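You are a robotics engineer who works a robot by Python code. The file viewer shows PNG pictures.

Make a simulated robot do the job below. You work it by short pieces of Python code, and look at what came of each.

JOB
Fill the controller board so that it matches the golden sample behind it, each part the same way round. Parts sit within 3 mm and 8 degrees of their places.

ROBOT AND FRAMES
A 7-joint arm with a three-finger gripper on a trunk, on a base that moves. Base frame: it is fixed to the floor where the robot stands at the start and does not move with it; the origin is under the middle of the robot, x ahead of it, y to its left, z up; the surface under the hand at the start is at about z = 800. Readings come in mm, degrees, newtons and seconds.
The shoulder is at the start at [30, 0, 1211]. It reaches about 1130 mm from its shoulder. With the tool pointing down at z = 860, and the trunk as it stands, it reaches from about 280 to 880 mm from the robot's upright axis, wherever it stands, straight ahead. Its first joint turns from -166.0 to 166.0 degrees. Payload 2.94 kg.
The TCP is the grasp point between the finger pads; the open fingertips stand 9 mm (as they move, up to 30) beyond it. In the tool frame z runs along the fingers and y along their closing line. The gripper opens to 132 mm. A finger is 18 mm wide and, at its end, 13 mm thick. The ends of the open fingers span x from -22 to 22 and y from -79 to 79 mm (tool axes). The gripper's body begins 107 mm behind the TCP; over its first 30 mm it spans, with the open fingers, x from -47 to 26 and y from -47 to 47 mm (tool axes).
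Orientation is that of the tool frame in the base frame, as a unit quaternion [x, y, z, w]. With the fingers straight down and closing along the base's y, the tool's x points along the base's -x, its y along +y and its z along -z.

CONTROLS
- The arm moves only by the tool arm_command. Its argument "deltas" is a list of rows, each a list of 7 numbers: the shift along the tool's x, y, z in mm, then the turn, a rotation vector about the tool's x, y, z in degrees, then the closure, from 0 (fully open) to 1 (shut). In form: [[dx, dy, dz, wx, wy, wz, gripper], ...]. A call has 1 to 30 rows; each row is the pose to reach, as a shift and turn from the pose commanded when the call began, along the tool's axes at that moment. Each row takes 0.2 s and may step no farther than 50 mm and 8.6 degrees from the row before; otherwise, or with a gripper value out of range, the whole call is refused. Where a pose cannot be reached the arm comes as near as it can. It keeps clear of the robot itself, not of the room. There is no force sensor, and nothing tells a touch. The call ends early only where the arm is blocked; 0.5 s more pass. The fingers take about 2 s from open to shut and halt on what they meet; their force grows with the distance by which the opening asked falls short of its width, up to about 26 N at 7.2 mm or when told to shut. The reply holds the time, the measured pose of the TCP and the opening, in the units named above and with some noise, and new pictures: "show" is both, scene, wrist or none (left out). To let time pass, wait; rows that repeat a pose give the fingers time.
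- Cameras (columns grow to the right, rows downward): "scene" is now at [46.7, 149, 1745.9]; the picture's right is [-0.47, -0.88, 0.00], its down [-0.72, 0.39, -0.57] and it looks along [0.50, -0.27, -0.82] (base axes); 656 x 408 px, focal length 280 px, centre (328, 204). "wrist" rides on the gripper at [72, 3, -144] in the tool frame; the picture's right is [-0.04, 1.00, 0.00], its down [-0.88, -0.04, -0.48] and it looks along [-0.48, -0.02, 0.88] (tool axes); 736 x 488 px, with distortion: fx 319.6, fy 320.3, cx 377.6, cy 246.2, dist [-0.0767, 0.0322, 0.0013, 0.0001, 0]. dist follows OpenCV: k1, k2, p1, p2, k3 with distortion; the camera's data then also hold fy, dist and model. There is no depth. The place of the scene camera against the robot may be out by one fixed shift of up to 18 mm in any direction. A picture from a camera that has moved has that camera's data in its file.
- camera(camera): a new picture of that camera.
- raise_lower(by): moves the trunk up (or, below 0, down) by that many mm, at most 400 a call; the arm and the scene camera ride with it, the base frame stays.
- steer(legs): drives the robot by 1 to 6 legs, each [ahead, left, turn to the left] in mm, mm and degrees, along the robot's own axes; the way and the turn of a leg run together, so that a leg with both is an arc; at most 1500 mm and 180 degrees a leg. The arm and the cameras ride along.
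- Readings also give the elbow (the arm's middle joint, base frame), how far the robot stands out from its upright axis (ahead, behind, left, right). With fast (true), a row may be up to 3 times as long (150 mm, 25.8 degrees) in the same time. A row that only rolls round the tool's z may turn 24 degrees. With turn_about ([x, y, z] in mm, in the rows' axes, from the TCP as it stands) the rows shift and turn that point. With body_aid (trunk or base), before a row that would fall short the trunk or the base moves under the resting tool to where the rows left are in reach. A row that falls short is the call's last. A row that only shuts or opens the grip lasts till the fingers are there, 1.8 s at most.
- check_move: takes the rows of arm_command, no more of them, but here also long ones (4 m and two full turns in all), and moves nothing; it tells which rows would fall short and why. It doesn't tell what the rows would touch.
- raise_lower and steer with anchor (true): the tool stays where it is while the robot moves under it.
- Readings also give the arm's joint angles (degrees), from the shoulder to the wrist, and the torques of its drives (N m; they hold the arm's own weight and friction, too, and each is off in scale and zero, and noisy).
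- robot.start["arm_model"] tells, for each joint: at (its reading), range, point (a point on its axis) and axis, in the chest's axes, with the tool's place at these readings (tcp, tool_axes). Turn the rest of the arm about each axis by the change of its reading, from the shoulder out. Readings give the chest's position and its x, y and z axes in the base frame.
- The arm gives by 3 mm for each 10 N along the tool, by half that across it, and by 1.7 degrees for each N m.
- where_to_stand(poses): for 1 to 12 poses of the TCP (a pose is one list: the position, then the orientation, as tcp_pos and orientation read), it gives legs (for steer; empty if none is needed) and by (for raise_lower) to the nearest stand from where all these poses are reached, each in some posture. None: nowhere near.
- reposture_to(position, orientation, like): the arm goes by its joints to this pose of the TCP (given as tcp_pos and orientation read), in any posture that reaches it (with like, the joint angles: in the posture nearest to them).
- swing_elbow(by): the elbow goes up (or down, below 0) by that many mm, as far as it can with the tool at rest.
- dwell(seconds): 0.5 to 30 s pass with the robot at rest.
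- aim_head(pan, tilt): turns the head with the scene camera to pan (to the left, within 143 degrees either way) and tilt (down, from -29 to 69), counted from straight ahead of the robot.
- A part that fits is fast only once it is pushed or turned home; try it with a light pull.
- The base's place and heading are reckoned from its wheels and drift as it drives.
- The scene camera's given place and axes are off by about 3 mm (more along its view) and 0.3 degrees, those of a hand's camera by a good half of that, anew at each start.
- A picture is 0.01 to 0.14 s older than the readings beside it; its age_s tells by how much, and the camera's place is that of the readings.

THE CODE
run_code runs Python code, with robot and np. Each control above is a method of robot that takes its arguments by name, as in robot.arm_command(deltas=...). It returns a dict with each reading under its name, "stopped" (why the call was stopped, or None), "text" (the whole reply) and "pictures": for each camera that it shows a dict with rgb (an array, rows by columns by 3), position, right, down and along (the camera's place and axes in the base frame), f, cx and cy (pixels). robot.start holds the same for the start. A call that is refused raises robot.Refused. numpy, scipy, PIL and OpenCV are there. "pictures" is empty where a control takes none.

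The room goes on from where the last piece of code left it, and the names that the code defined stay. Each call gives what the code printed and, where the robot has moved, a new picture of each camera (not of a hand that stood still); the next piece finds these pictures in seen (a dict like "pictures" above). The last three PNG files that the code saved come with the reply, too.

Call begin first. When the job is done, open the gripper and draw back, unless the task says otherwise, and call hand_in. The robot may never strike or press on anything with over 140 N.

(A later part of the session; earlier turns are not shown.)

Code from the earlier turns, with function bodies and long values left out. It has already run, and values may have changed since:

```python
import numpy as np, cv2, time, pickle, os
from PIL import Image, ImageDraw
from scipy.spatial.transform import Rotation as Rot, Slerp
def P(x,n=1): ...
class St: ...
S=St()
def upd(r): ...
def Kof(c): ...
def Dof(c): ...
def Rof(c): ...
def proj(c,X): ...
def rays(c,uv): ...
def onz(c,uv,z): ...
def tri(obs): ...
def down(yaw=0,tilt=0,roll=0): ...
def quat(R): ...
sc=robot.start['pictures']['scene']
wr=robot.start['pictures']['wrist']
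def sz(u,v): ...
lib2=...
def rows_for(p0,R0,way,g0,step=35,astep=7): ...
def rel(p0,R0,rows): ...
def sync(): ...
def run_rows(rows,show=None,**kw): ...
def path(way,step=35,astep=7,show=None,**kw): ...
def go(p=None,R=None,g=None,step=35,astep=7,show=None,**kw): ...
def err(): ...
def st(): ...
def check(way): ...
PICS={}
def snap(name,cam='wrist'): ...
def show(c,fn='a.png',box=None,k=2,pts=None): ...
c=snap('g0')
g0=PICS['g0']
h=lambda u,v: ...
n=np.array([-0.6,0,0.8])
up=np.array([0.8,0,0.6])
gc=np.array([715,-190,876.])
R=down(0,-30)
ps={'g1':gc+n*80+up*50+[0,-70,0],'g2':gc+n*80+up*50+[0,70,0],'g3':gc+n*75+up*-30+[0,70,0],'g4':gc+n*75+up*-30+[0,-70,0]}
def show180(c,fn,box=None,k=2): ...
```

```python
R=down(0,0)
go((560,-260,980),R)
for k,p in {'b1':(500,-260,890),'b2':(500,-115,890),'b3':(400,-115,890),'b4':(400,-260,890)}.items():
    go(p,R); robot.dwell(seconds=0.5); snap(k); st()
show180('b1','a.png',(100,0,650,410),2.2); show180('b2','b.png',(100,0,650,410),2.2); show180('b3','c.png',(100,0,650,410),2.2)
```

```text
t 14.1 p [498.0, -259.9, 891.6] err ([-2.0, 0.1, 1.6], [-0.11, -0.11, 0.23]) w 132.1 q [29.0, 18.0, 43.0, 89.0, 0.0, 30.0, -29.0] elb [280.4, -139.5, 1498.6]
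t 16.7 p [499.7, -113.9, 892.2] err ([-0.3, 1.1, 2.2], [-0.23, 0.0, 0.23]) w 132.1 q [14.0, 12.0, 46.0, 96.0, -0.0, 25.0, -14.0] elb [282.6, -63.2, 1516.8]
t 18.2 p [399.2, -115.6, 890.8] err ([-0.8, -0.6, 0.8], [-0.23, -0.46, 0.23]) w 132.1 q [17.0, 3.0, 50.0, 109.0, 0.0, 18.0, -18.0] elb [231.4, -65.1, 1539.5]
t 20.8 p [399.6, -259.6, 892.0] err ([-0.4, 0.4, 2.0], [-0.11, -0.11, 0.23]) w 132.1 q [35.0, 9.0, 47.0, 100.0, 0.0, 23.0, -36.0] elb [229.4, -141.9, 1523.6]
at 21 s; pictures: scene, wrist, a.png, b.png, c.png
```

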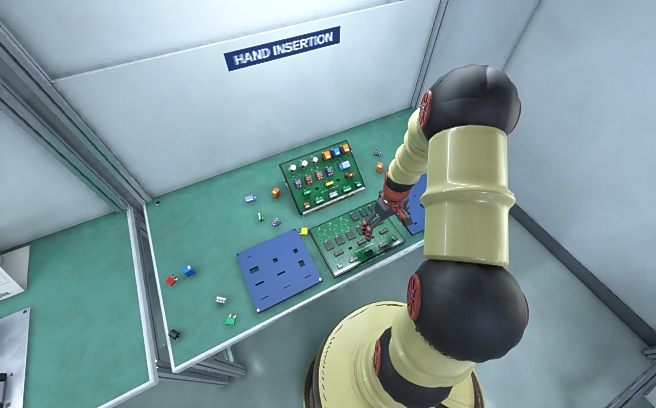

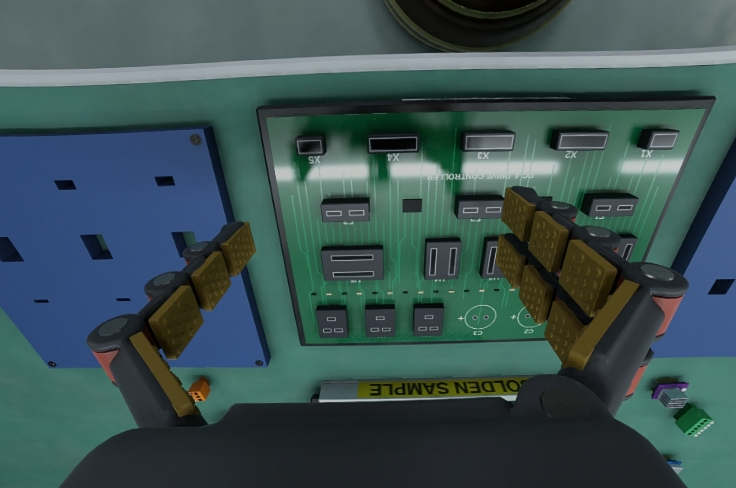

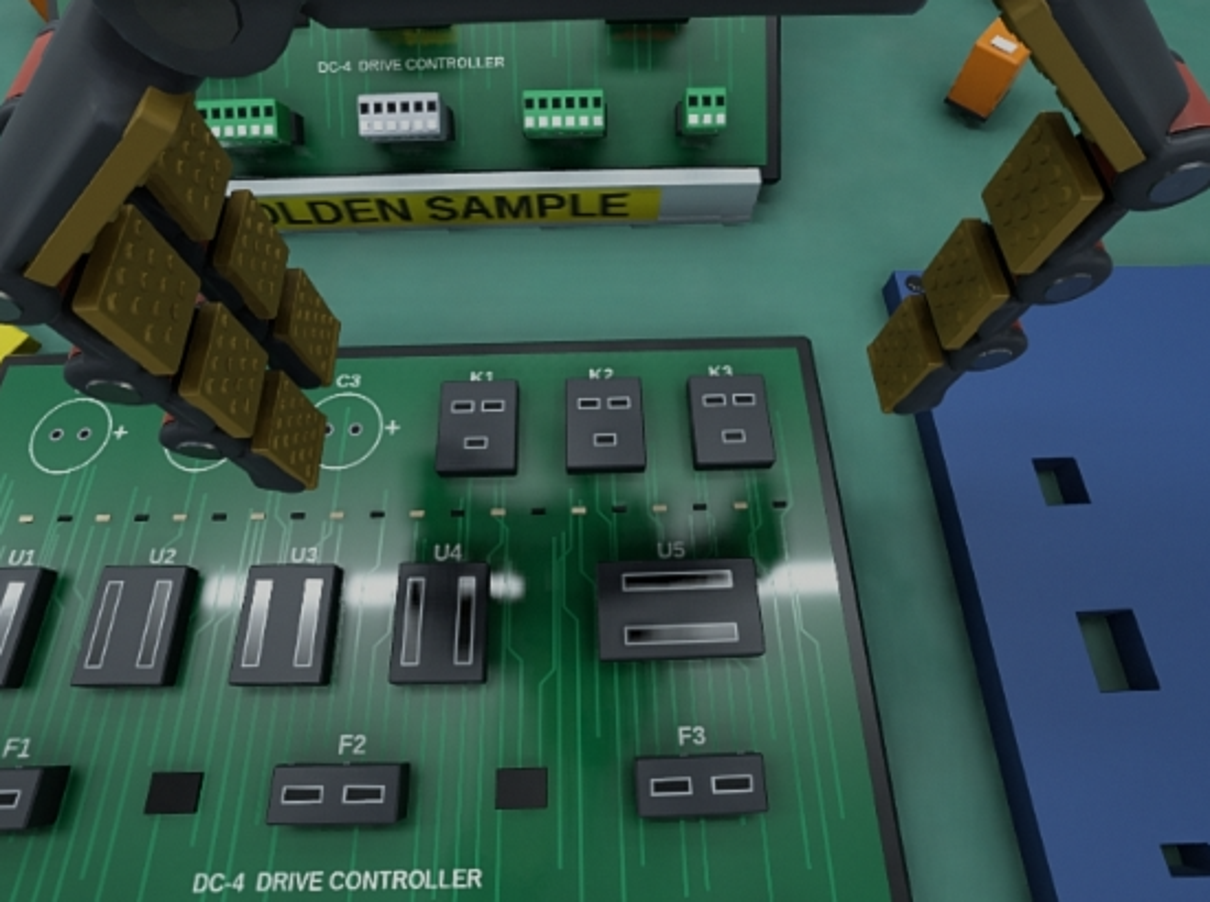

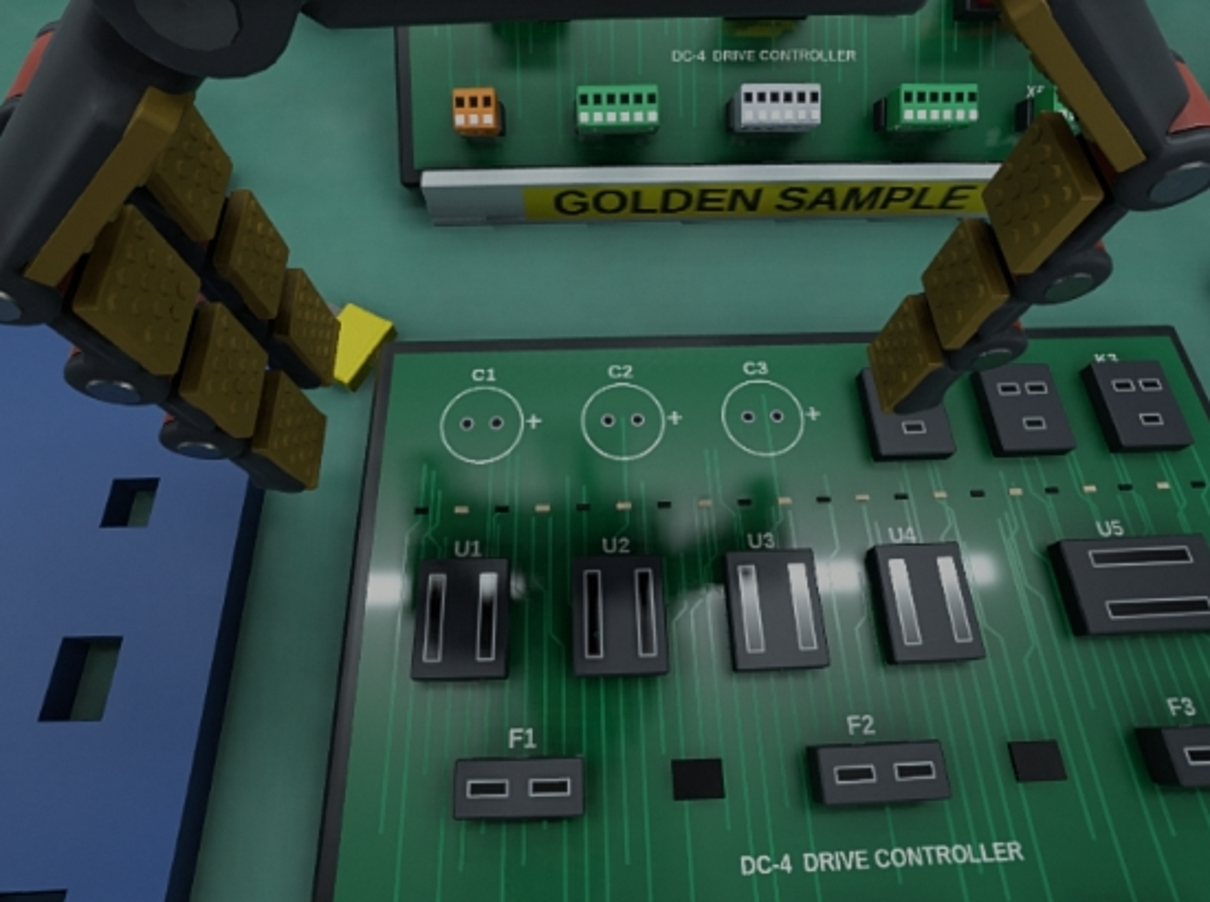

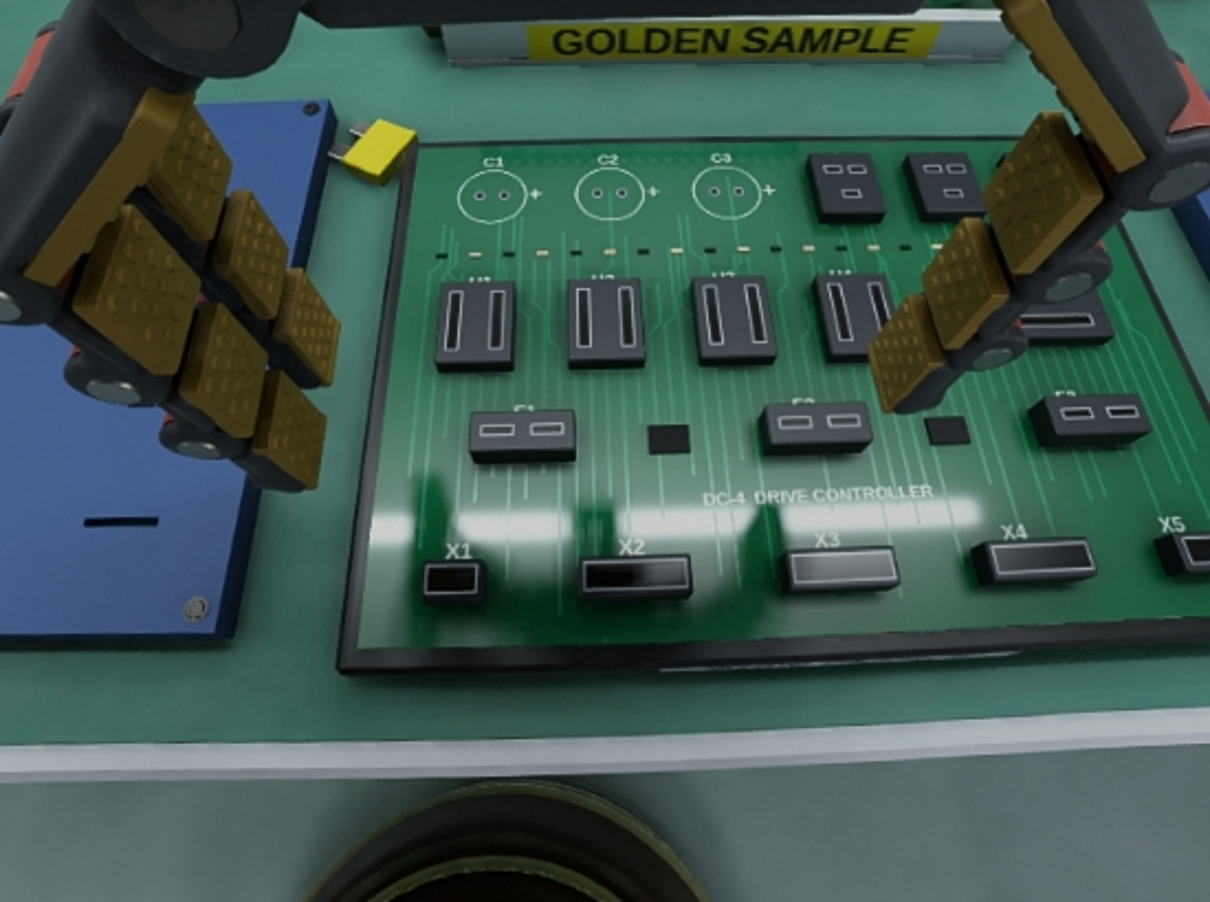

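```python
R=down(0,0)
go((420,-100,950),R)
ps={'l1':(400,170,930),'l2':(390,400,900),'l3':(560,420,900),'l4':(600,60,900),'l5':(740,80,920)}
print(check([(p,R) for p in ps.values()]))
for k,p in ps.items():
    go(p,R); robot.dwell(seconds=0.5); snap(k); st()
show180('l2','a.png',(100,0,650,410),2.2); show180('l3','b.png',(100,0,650,410),2.2); show180('l4','c.png',(100,0,650,410),2.2)
```

```text
every row is in reach
t 25.7 p [399.0, 170.3, 929.7] err ([-1.0, 0.3, -0.3], [-0.23, -0.11, 0.23]) w 132.1 q [-25.0, 1.0, 46.0, 109.0, -0.0, 24.0, 25.0] elb [208.9, 82.5, 1561.0]
t 28.1 p [390.8, 401.3, 900.2] err ([0.8, 1.3, 0.2], [-0.34, -0.11, 0.23]) w 132.1 q [-48.0, 18.0, 42.0, 89.0, -1.0, 31.0, 48.0] elb [217.1, 211.1, 1505.7]
t 30.2 p [558.3, 421.2, 900.9] err ([-1.7, 1.2, 0.9], [-0.23, -0.11, 0.23]) w 132.1 q [-39.0, 36.0, 32.0, 68.0, -0.0, 44.0, 39.0] elb [304.2, 217.8, 1441.8]
t 33.4 p [599.8, 61.5, 900.9] err ([-0.2, 1.5, 0.9], [-0.11, -0.11, 0.11]) w 132.1 q [-6.0, 22.0, 39.0, 84.0, 0.0, 34.0, 6.0] elb [328.2, 30.4, 1491.7]
t 36.0 p [742.4, 82.3, 920.6] err ([2.4, 2.3, 0.6], [-0.23, -0.11, 0.23]) w 132.1 q [-6.0, 40.0, 28.0, 63.0, -0.0, 49.0, 6.0] elb [394.4, 38.7, 1432.1]
at 37 s; pictures: scene, wrist, a.png, b.png, c.png
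```

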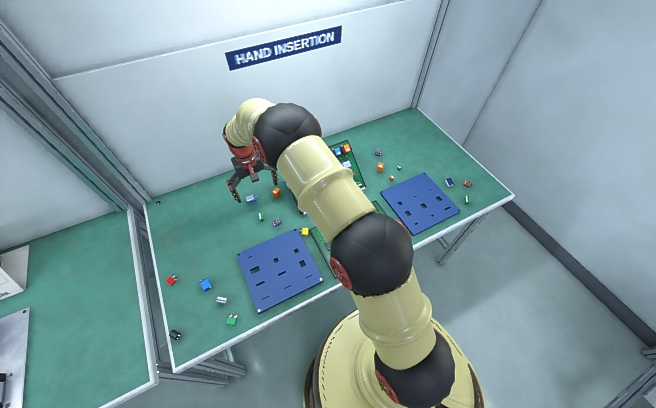

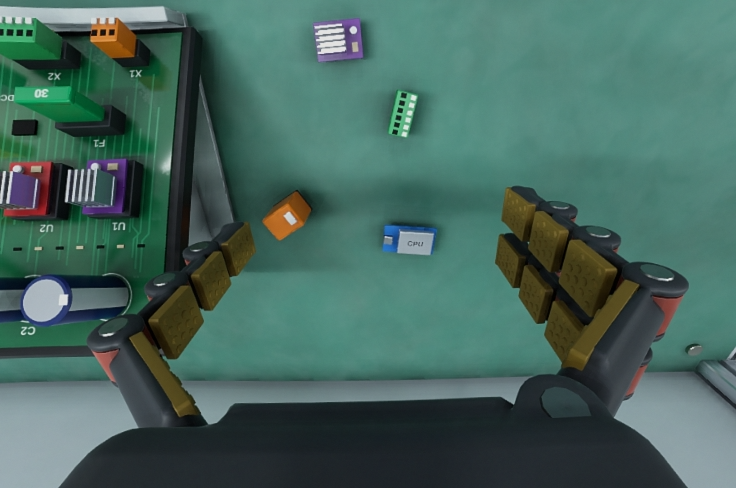

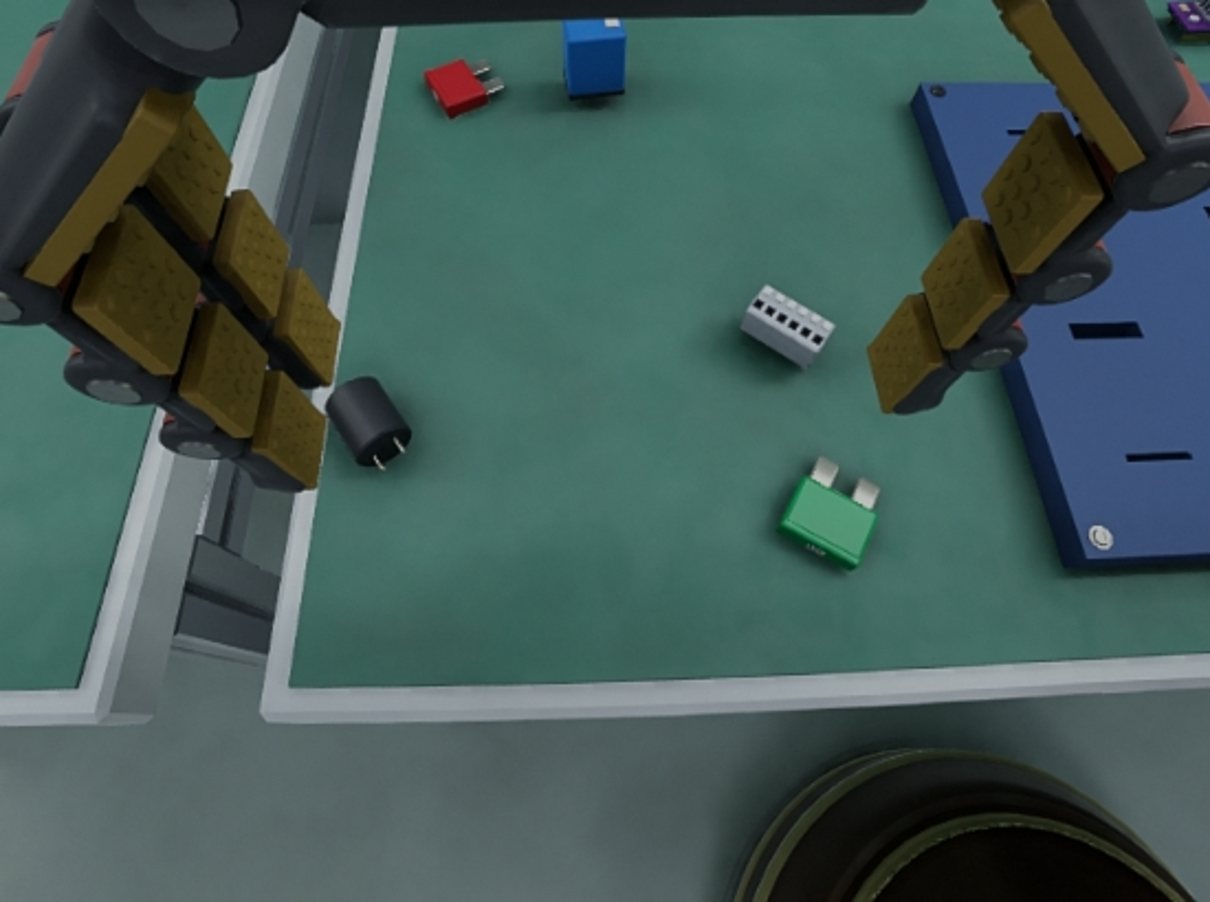

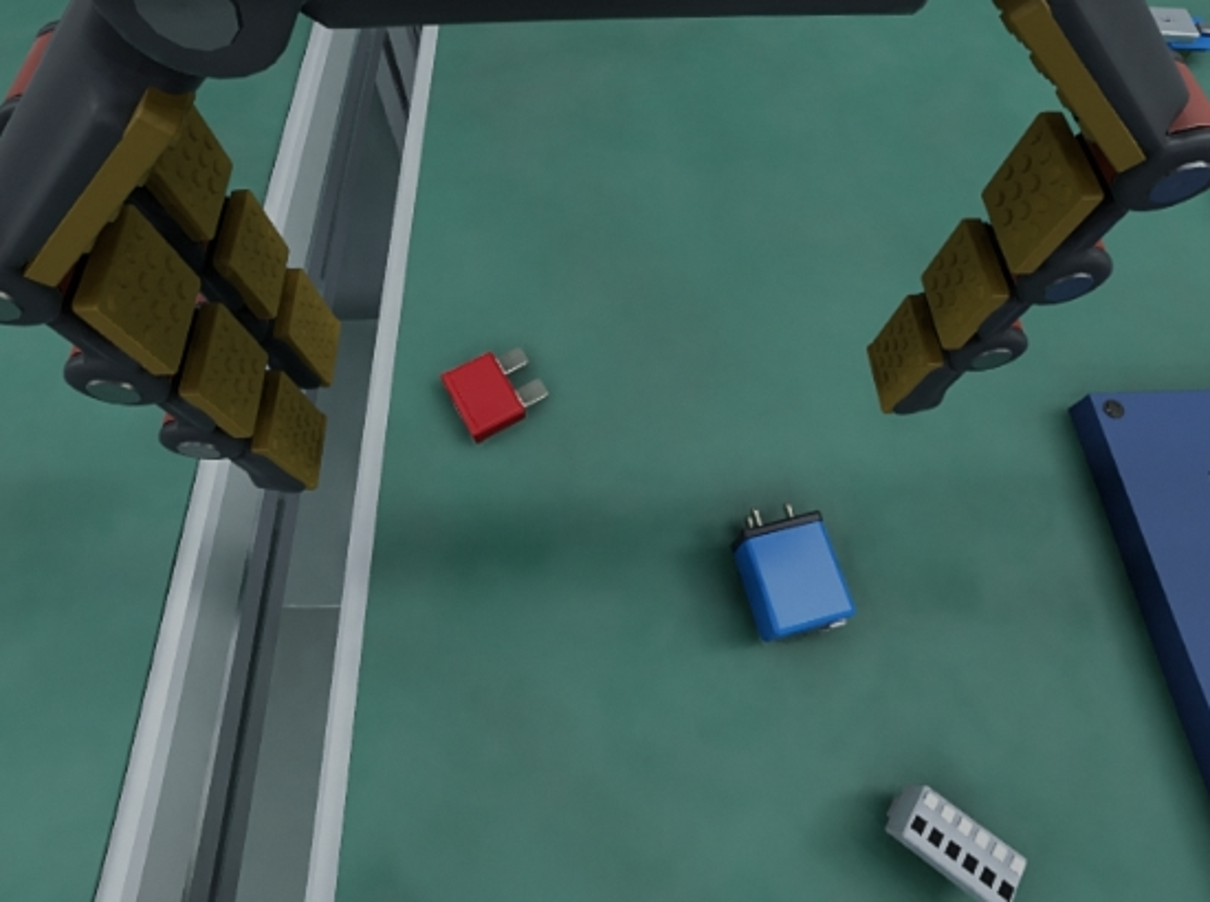

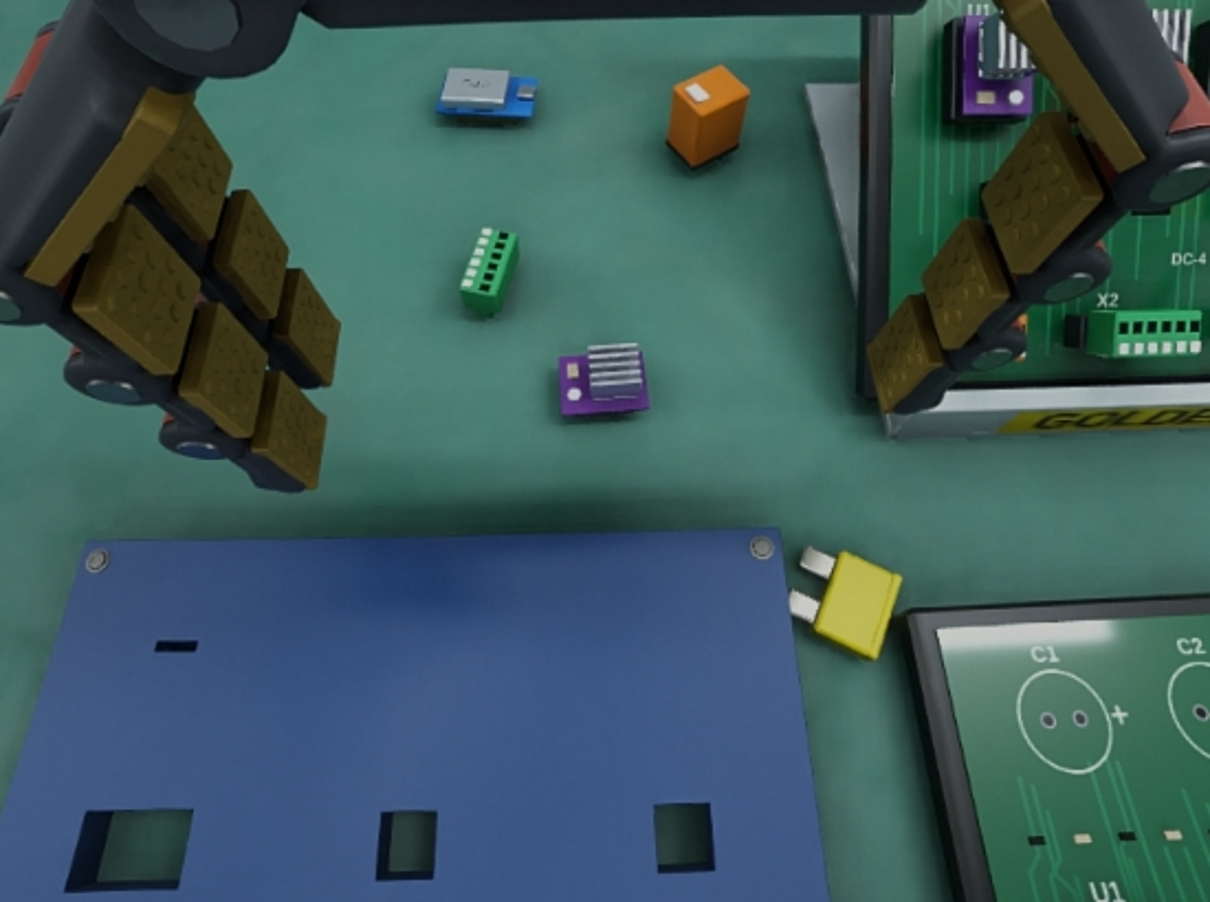

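```python
R=down(0,0)
path([((560,80,980),R),((480,-300,980),R)])
ps={'r1':(420,-500,930),'r2':(410,-680,910),'r3':(620,-490,920),'r4':(700,-470,940)}
print(check([(p,R) for p in ps.values()]))
for k,p in ps.items():
    go(p,R); robot.dwell(seconds=0.5); snap(k); st()
show180('r2','a.png',(100,0,650,410),2.2); show180('r3','b.png',(100,0,650,410),2.2); show180('r4','c.png',(100,0,650,410),2.2)
```

```text
every row is in reach
t 43.2 p [419.8, -498.4, 932.6] err ([-0.2, 1.6, 2.6], [-0.11, -0.11, 0.23]) w 132.1 q [52.0, 28.0, 34.0, 77.0, 0.0, 42.0, -53.0] elb [227.9, -251.5, 1486.6]
t 45.5 p [409.5, -678.4, 913.1] err ([-0.5, 1.6, 3.1], [-0.11, -0.11, 0.23]) w 132.1 q [61.0, 52.0, 21.0, 50.0, 0.0, 56.0, -61.0] elb [228.1, -350.5, 1375.2]
t 48.9 p [620.4, -487.7, 922.5] err ([0.4, 2.3, 2.5], [-0.11, -0.11, 0.23]) w 132.1 q [40.0, 49.0, 22.0, 53.0, 0.0, 55.0, -40.0] elb [332.3, -251.4, 1397.3]
t 50.6 p [699.9, -469.7, 943.1] err ([-0.1, 0.3, 3.1], [-0.11, -0.11, 0.23]) w 132.1 q [35.0, 59.0, 14.0, 41.0, 0.0, 65.0, -35.0] elb [372.7, -240.3, 1355.6]
at 51 s; pictures: scene, wrist, a.png, b.png, c.png
```

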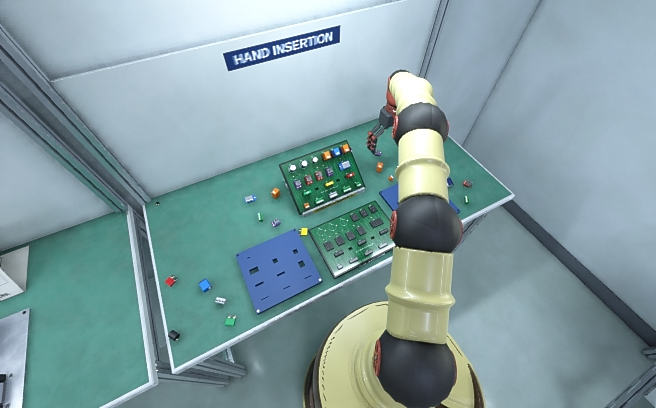

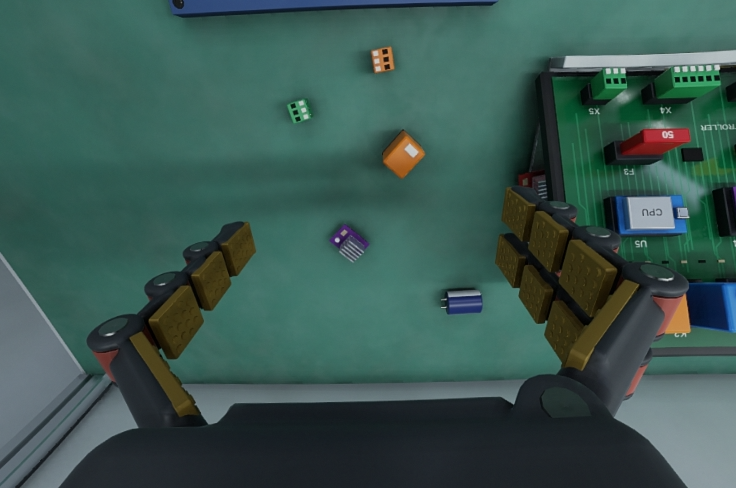

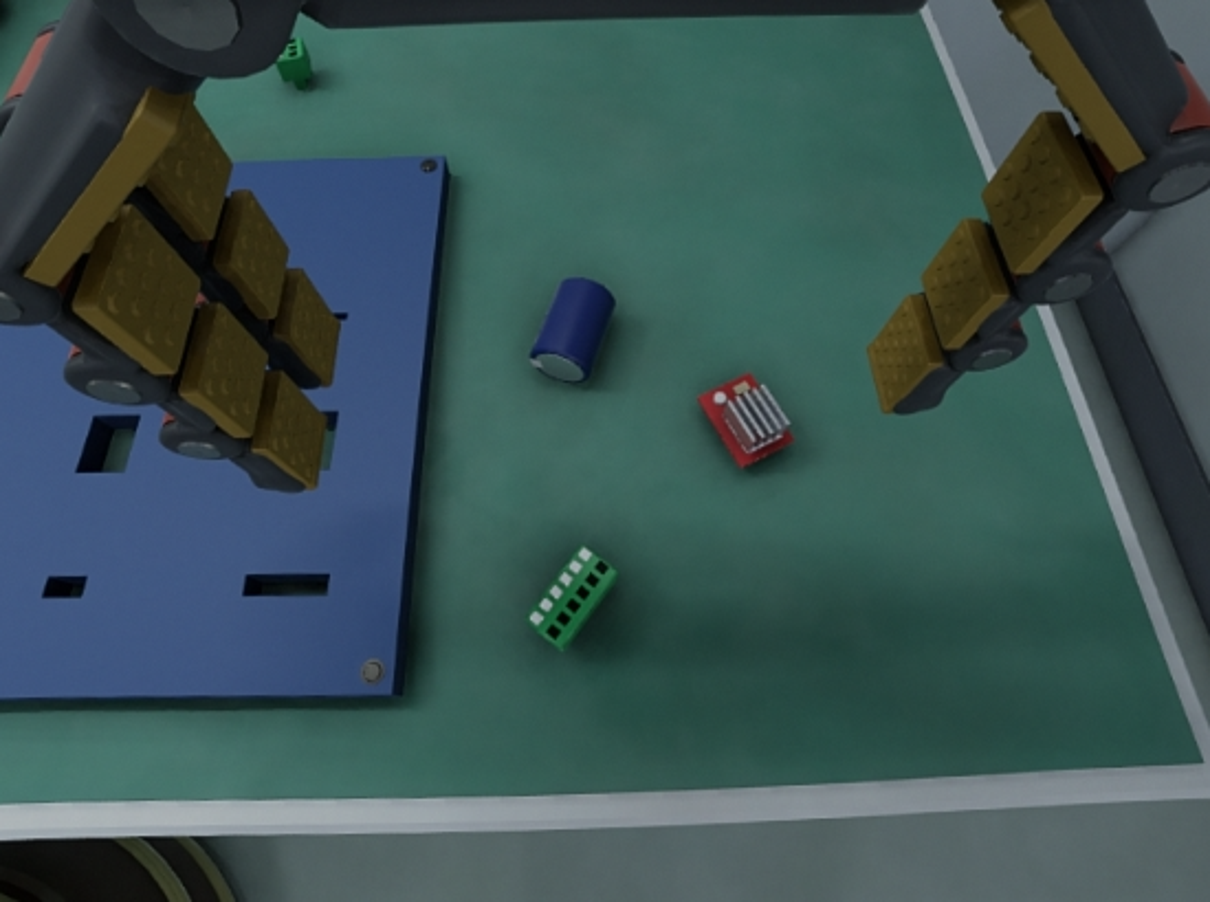

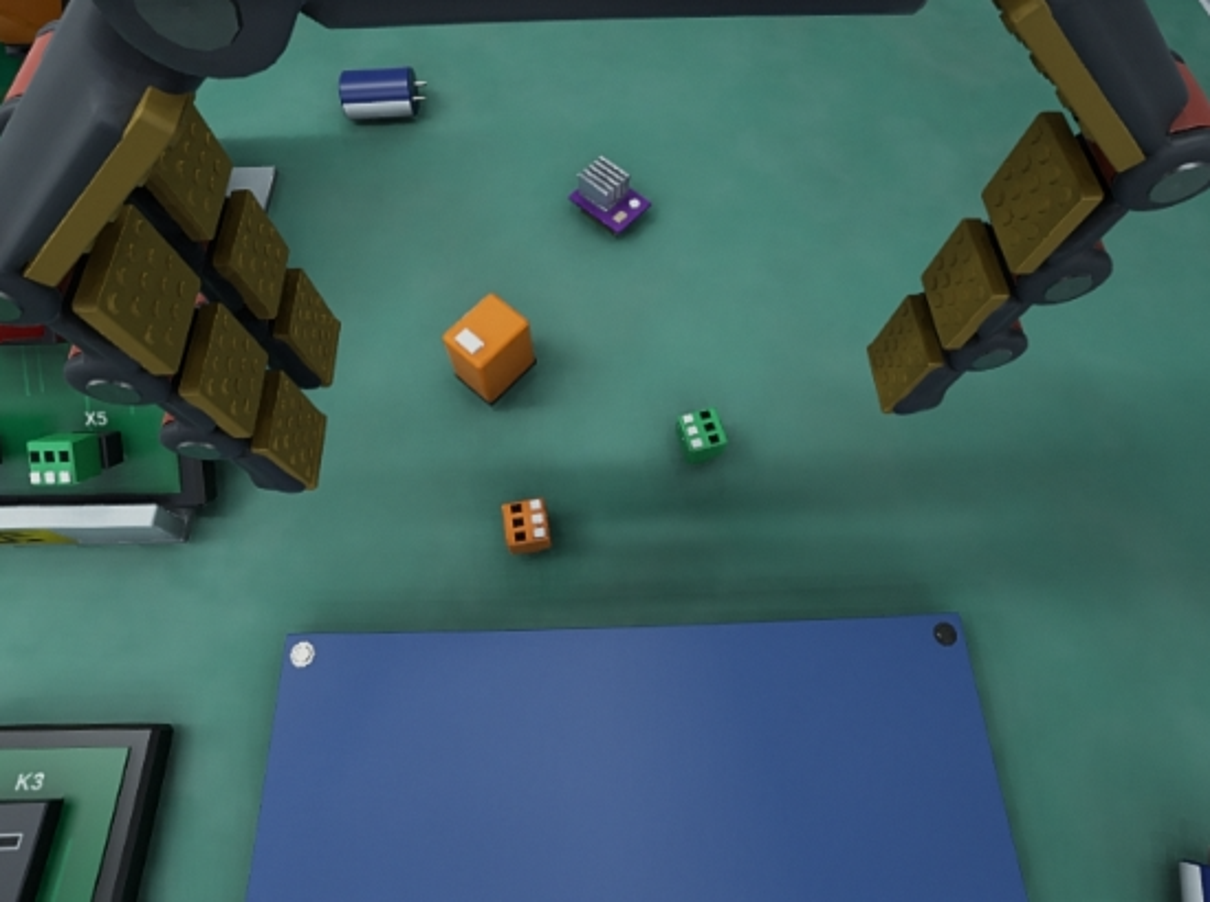

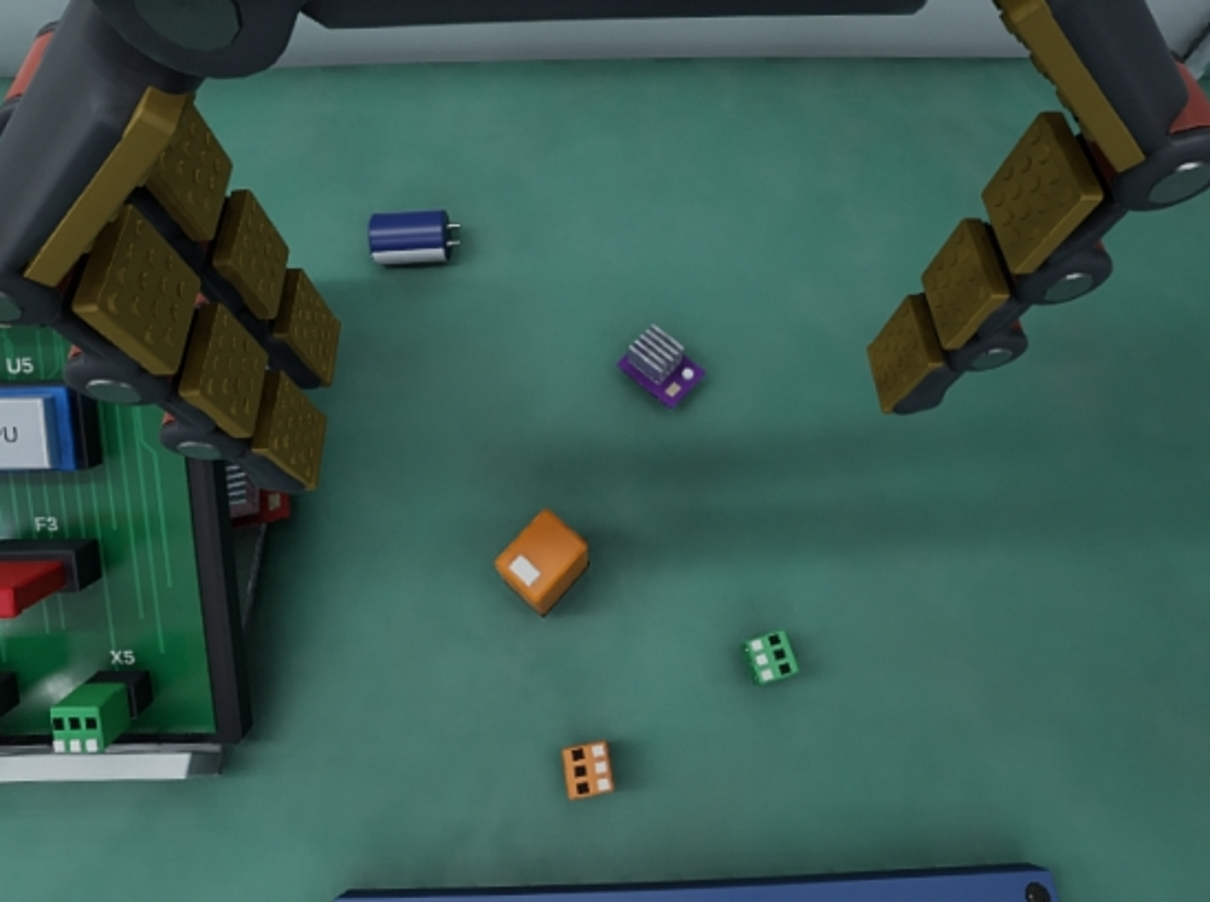

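```python
go((600,-470,1000),down(0)); go((420,-190,1050),down(0))
ims=[]
for g in (0.3,0.5,0.6,0.7,0.8,0.9,1.0):
    go(g=g); robot.dwell(seconds=0.5); upd(robot.dwell(seconds=0.5)); c=snap('cl%02d'%int(g*10)); print(g,S.w,P(S.p))
def grid(ims,fn,nc):
    w=max(i.width for i in ims); h=max(i.height for i in ims); nr=(len(ims)+nc-1)//nc
    G=Image.new('RGB',(w*nc,h*nr))
    for j,i in enumerate(ims): G.paste(i,((j%nc)*w,(j//nc)*h))
    G.save(fn)
grid([show('cl%02d'%k,None,(220,130,540,410),1.6) for k in (5,6,7,8,9,10)],'a.png',3)
```

```text
0.3 92.1 [418.7, -188.7, 1050.2]
0.5 65.7 [418.9, -188.6, 1050.8]
0.6 52.6 [419.1, -188.3, 1052.4]
0.7 40.0 [419.1, -188.9, 1052.5]
0.8 25.9 [419.9, -187.3, 1052.5]
0.9 13.0 [420.2, -187.1, 1052.1]
1.0 0.1 [420.0, -187.6, 1052.2]
at 69 s; pictures: scene, wrist, a.png
```

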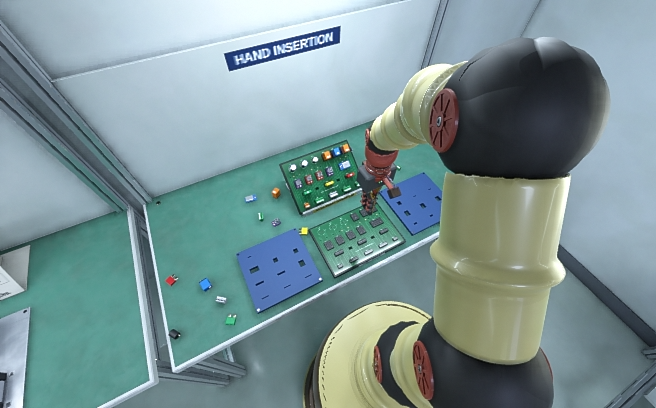

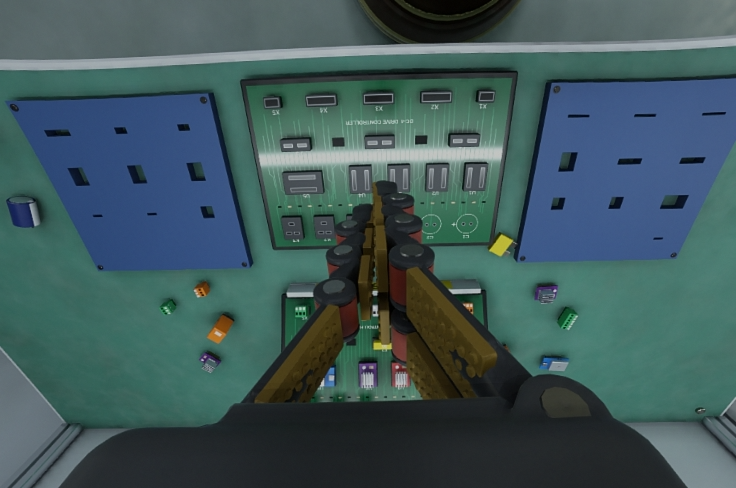

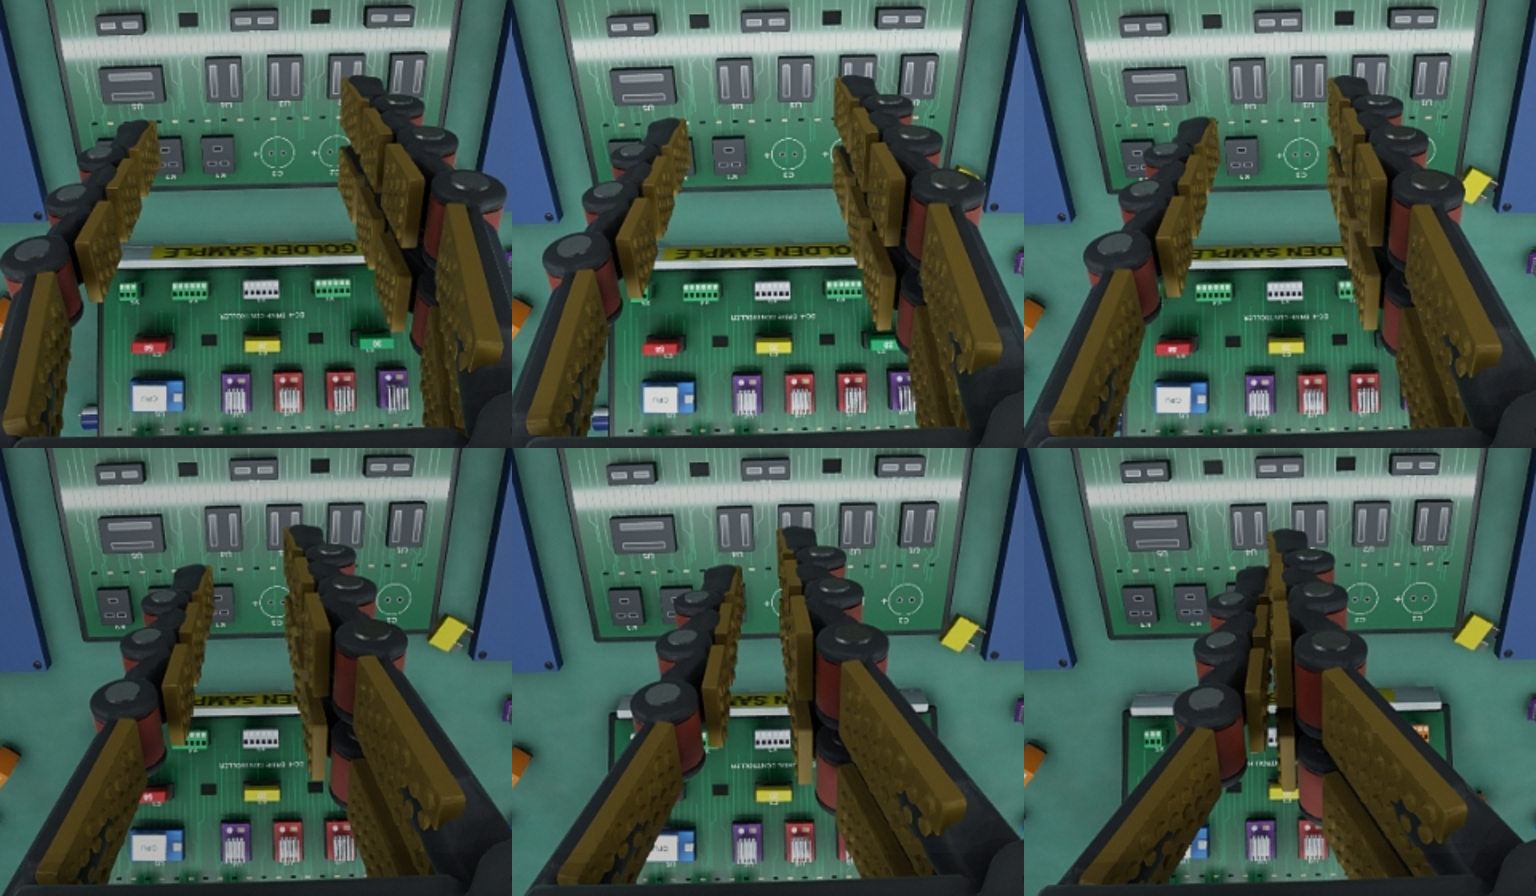

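```python
go(g=0)
views=[((450,-190,930),0,0),((450,-190,900),45,0),((450,-190,900),90,0),((450,-190,900),135,0),((450,-170,910),170,0),((450,-250,890),90,15),((450,-120,890),0,20),((450,-250,890),0,20),((450,-190,900),-45,0),((450,-190,900),-90,0),((450,-190,900),-125,0),((450,-130,890),-90,15),((450,-190,880),0,-20)]
print(check([(p,down(y,t)) for p,y,t in views[:5]]))
for i,(p,y,t) in enumerate(views[:4]):
    go(p,down(y,t)); upd(robot.dwell(seconds=2)); snap('k%d'%i); st()
```

```text
would fall short: row 5 (row 5: joint 7 at its end (1 is at the shoulder); short by 8.0 mm and 15.0 degrees; another posture of the arm reaches the last pose; with body_aid the robot looks for a place from which the rows are in reach)
t 74.4 p [449.2, -190.1, 931.3] err ([-0.8, -0.1, 1.3], [-0.23, 0.11, 0.11]) w 131.8 q [24.0, 7.0, 44.0, 102.0, -0.0, 28.0, -24.0] elb [233.1, -90.9, 1546.7]
t 78.1 p [449.2, -189.5, 901.1] err ([-0.8, 0.5, 1.1], [-0.15, 0.06, -0.23]) w 131.8 q [24.0, 10.0, 45.0, 100.0, -0.0, 25.0, -69.0] elb [252.8, -101.0, 1531.2]
t 81.9 p [448.9, -189.6, 902.7] err ([-1.1, 0.4, 2.7], [-0.08, -0.08, 0.0]) w 131.8 q [24.0, 10.0, 45.0, 101.0, -0.0, 24.0, -114.0] elb [248.5, -101.7, 1532.4]
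t 85.8 p [449.1, -189.8, 902.3] err ([-0.9, 0.2, 2.3], [-0.15, -0.06, -0.03]) w 131.8 q [24.0, 10.0, 45.0, 101.0, -0.0, 24.0, -159.0] elb [253.2, -100.9, 1532.7]
at 86 s; pictures: scene, wrist
```

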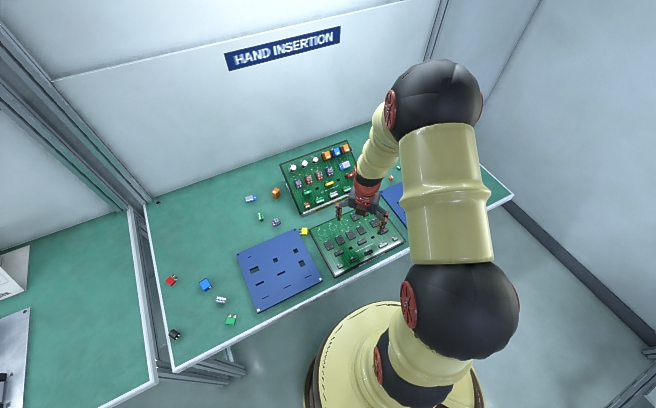

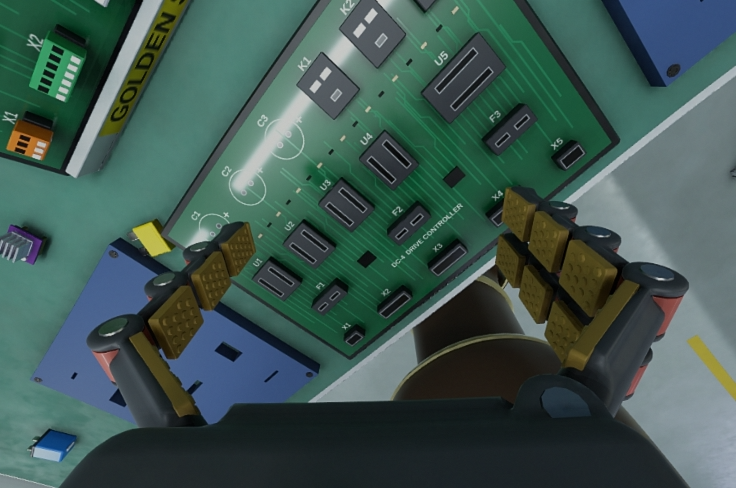

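```python
views2=[((450,-250,890),90,15),((450,-120,890),0,20),((450,-250,890),0,20),((450,-190,880),0,-20),((450,-190,900),-45,0),((450,-190,900),-90,0),((450,-130,890),-90,15),((450,-190,900),-135,0),((450,-190,900),-178,0)]
for i,(p,y,t) in enumerate(views2):
    tx=check([(p,down(y,t))])
    if 'every row' not in tx: print(i,tx); continue
    go(p,down(y,t)); upd(robot.dwell(seconds=2)); snap('k%d'%(i+4)); st()
go((450,-190,930),down(-90)); go((450,-190,930),down(0))
for k in ['k0','k1','k2','k3','k5']:
    c=PICS[k]; print(P(c['R'].T@(c['position']-c['tcp']),2), P(c['R'].T@c['along'],4),P(c['R'].T@c['right'],4))
```

```text
t 89.6 p [448.1, -249.5, 891.3] err ([-1.9, 0.5, 1.3], [-0.03, 0.08, -0.01]) w 131.8 q [23.0, 4.0, 59.0, 91.0, -35.0, 24.0, -81.0] elb [242.2, -91.9, 1505.5]
t 95.3 p [450.5, -118.8, 891.5] err ([0.5, 1.2, 1.5], [-0.11, -0.19, 0.02]) w 131.8 q [13.0, 11.0, 56.0, 80.0, -6.0, 51.0, -9.0] elb [288.6, -62.4, 1476.5]
t 98.7 p [450.4, -249.9, 890.6] err ([0.4, 0.1, 0.6], [-0.11, -0.19, 0.02]) w 131.8 q [26.0, 17.0, 53.0, 74.0, -11.0, 54.0, -18.0] elb [290.0, -128.7, 1459.8]
t 102.4 p [448.8, -189.9, 882.2] err ([-1.2, 0.1, 2.2], [-0.23, 0.08, -0.04]) w 131.8 q [30.0, -20.0, 83.0, 88.0, 41.0, 15.0, -69.0] elb [151.1, -68.2, 1477.1]
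t 106.3 p [450.4, -189.6, 901.5] err ([0.4, 0.4, 1.5], [0.02, -0.26, 0.08]) w 131.8 q [24.0, 14.0, 36.0, 106.0, 0.0, 24.0, 20.0] elb [256.9, -103.2, 1533.8]
t 110.1 p [449.2, -190.4, 902.9] err ([-0.8, -0.4, 2.9], [-0.08, -0.08, 0.16]) w 131.8 q [24.0, 14.0, 36.0, 106.0, 0.0, 24.0, 65.0] elb [252.6, -106.3, 1531.8]
t 113.2 p [449.3, -130.0, 892.0] err ([-0.7, 0.0, 2.0], [-0.38, -0.03, 0.24]) w 131.8 q [25.0, 15.0, 38.0, 104.0, 26.0, 32.0, 41.0] elb [265.4, -111.1, 1518.8]
t 117.6 p [449.3, -189.1, 902.7] err ([-0.7, 0.9, 2.7], [-0.19, 0.17, 0.03]) w 131.8 q [24.0, 16.0, 32.0, 109.0, -0.0, 23.0, 111.0] elb [262.0, -109.5, 1537.8]
t 121.4 p [450.0, -189.4, 902.0] err ([0.0, 0.6, 2.0], [-0.0, 0.11, -0.05]) w 131.8 q [24.0, 16.0, 32.0, 109.0, -0.0, 23.0, 154.0] elb [263.1, -107.7, 1533.0]
[71.78, 2.57, -144.17] [-0.4749, -0.0199, 0.8798] [-0.0406, 0.9991, 0.0007]
[71.53, 2.95, -145.42] [-0.4753, -0.0211, 0.8796] [-0.0439, 0.999, 0.0002]
[72.5, 4.6, -143.1] [-0.4742, -0.0193, 0.8803] [-0.0412, 0.9991, -0.0004]
[72.01, 2.6, -143.91] [-0.4765, -0.0211, 0.8789] [-0.0447, 0.999, -0.0002]
[72.5, 1.49, -143.42] [-0.4749, -0.0206, 0.8799] [-0.0433, 0.9991, 0.0001]
at 127 s; pictures: scene, wrist
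```

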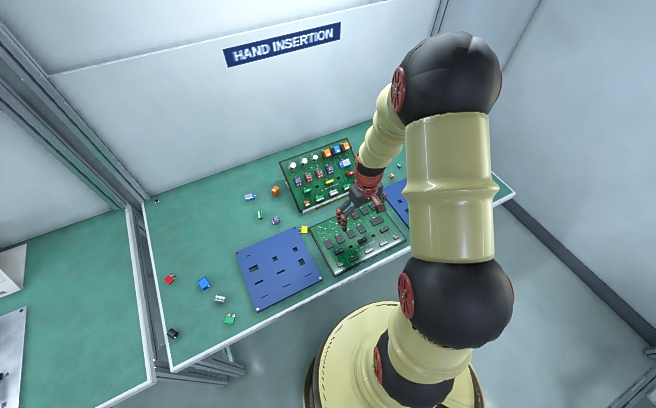

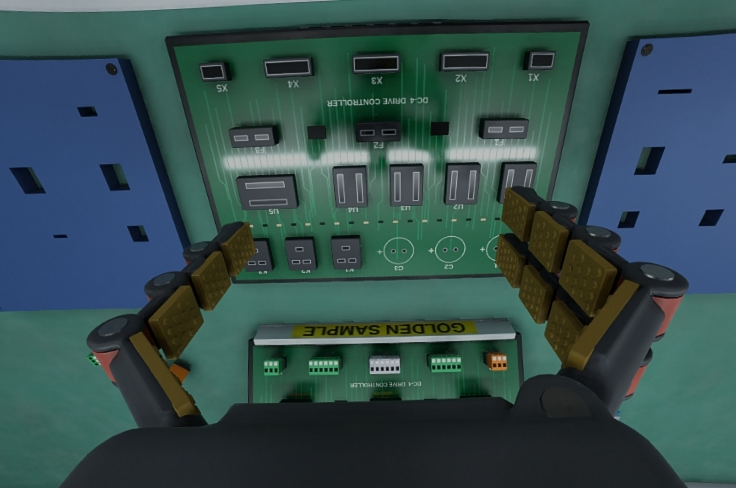

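```python
robot.dwell(seconds=2)
A=[];B=[];Q=[]
for i in range(8):
    r=upd(robot.dwell(seconds=0.5)); c=robot.camera(camera='wrist')['pictures']['wrist']
    print(P(S.p),r['orientation'],P(c['position']),P(c['along'],4),P(c['right'],4),r['joint torques'])
print(r['text'])
def ortho(c,z,x0,x1,y0,y1,s=4):
    # rows: x from x1 down to x0 ; cols: y from y1 to y0
    xs=x1-(np.arange(int((x1-x0)*s))+.5)/s; ys=y1-(np.arange(int((y1-y0)*s))+.5)/s
    Y,X=np.meshgrid(ys,xs); uv=proj(c,np.stack([X.ravel(),Y.ravel(),np.full(X.size,z)],1)).reshape(*X.shape,2).astype(np.float32)
    return cv2.remap(c['rgb'],uv[...,0],uv[...,1],cv2.INTER_CUBIC)
Image.fromarray(ortho(PICS['k0'],808,330,570,-350,-20,4)).save('a.png')
```

```text
[449.0, -189.7, 931.1] [0.002, 1.0, 0.0, 0.0] [376.3, -186.3, 1075.9] [0.4737, -0.0214, -0.8804] [0.0466, 0.9989, 0.0008] [0.26, -23.53, -18.03, -7.38, 0.04, 0.06, 0.08]
[449.0, -189.7, 931.1] [0.002, 1.0, 0.0, 0.0] [376.3, -186.3, 1075.9] [0.4737, -0.0214, -0.8804] [0.0466, 0.9989, 0.0008] [0.26, -23.41, -18.28, -7.55, 0.05, 0.07, 0.07]
[449.0, -189.7, 931.1] [0.002, 1.0, 0.0, 0.0] [376.3, -186.3, 1075.9] [0.4737, -0.0214, -0.8804] [0.0466, 0.9989, 0.0008] [0.3, -23.61, -18.12, -7.51, 0.01, 0.06, 0.08]
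[449.0, -189.6, 931.1] [0.002, 1.0, 0.0, 0.0] [376.3, -186.3, 1075.9] [0.4737, -0.0214, -0.8804] [0.0466, 0.9989, 0.0009] [0.24, -23.64, -18.19, -7.48, 0.04, 0.06, 0.07]
[449.0, -189.7, 931.1] [0.002, 1.0, 0.0, 0.0] [376.3, -186.3, 1075.9] [0.4737, -0.0214, -0.8804] [0.0466, 0.9989, 0.0008] [0.3, -23.39, -18.15, -7.45, 0.08, 0.03, 0.08]
[449.0, -189.7, 931.1] [0.002, 1.0, 0.0, 0.0] [376.3, -186.3, 1075.9] [0.4737, -0.0214, -0.8804] [0.0466, 0.9989, 0.0008] [0.37, -23.46, -18.02, -7.54, 0.05, 0.07, 0.08]
[449.0, -189.7, 931.1] [0.002, 1.0, 0.0, 0.0] [376.3, -186.3, 1075.9] [0.4737, -0.0214, -0.8804] [0.0466, 0.9989, 0.0008] [0.38, -23.5, -18.27, -7.49, 0.02, 0.06, 0.08]
[449.0, -189.7, 931.1] [0.002, 1.0, 0.0, 0.0] [376.3, -186.3, 1075.9] [0.4737, -0.0214, -0.8804] [0.0466, 0.9989, 0.0008] [0.2, -23.66, -18.2, -7.51, 0.03, 0.07, 0.07]
t: 133.4
tcp_pos: [449.0, -189.7, 931.1]
orientation: [0.002, 1.0, 0.0, 0.0]
gripper_width: 131.8
joint angles: [24.5, 12.5, 31.5, 109.3, 0.1, 26.6, -24.4]
joint torques: [0.2, -23.66, -18.2, -7.51, 0.03, 0.07, 0.07]
elbow: [242.5, -97.8, 1549.4]
trunk travel left (down, up): [-266.0, 274.0]
robot x, y, heading: [-2.9, -1.8, -0.0]
stands out: [514.0, 270.0, 272.0, 278.0]
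chest position: [4.5, -1.5, 1201.7]
chest axes: [[1.0, 0.0, -0.0038], [0.0, 1.0, 0.0006], [0.0038, -0.0006, 1.0]]
head pan, tilt: [-28.2, 55.2]
at 133 s; pictures: scene, wrist, a.png
```

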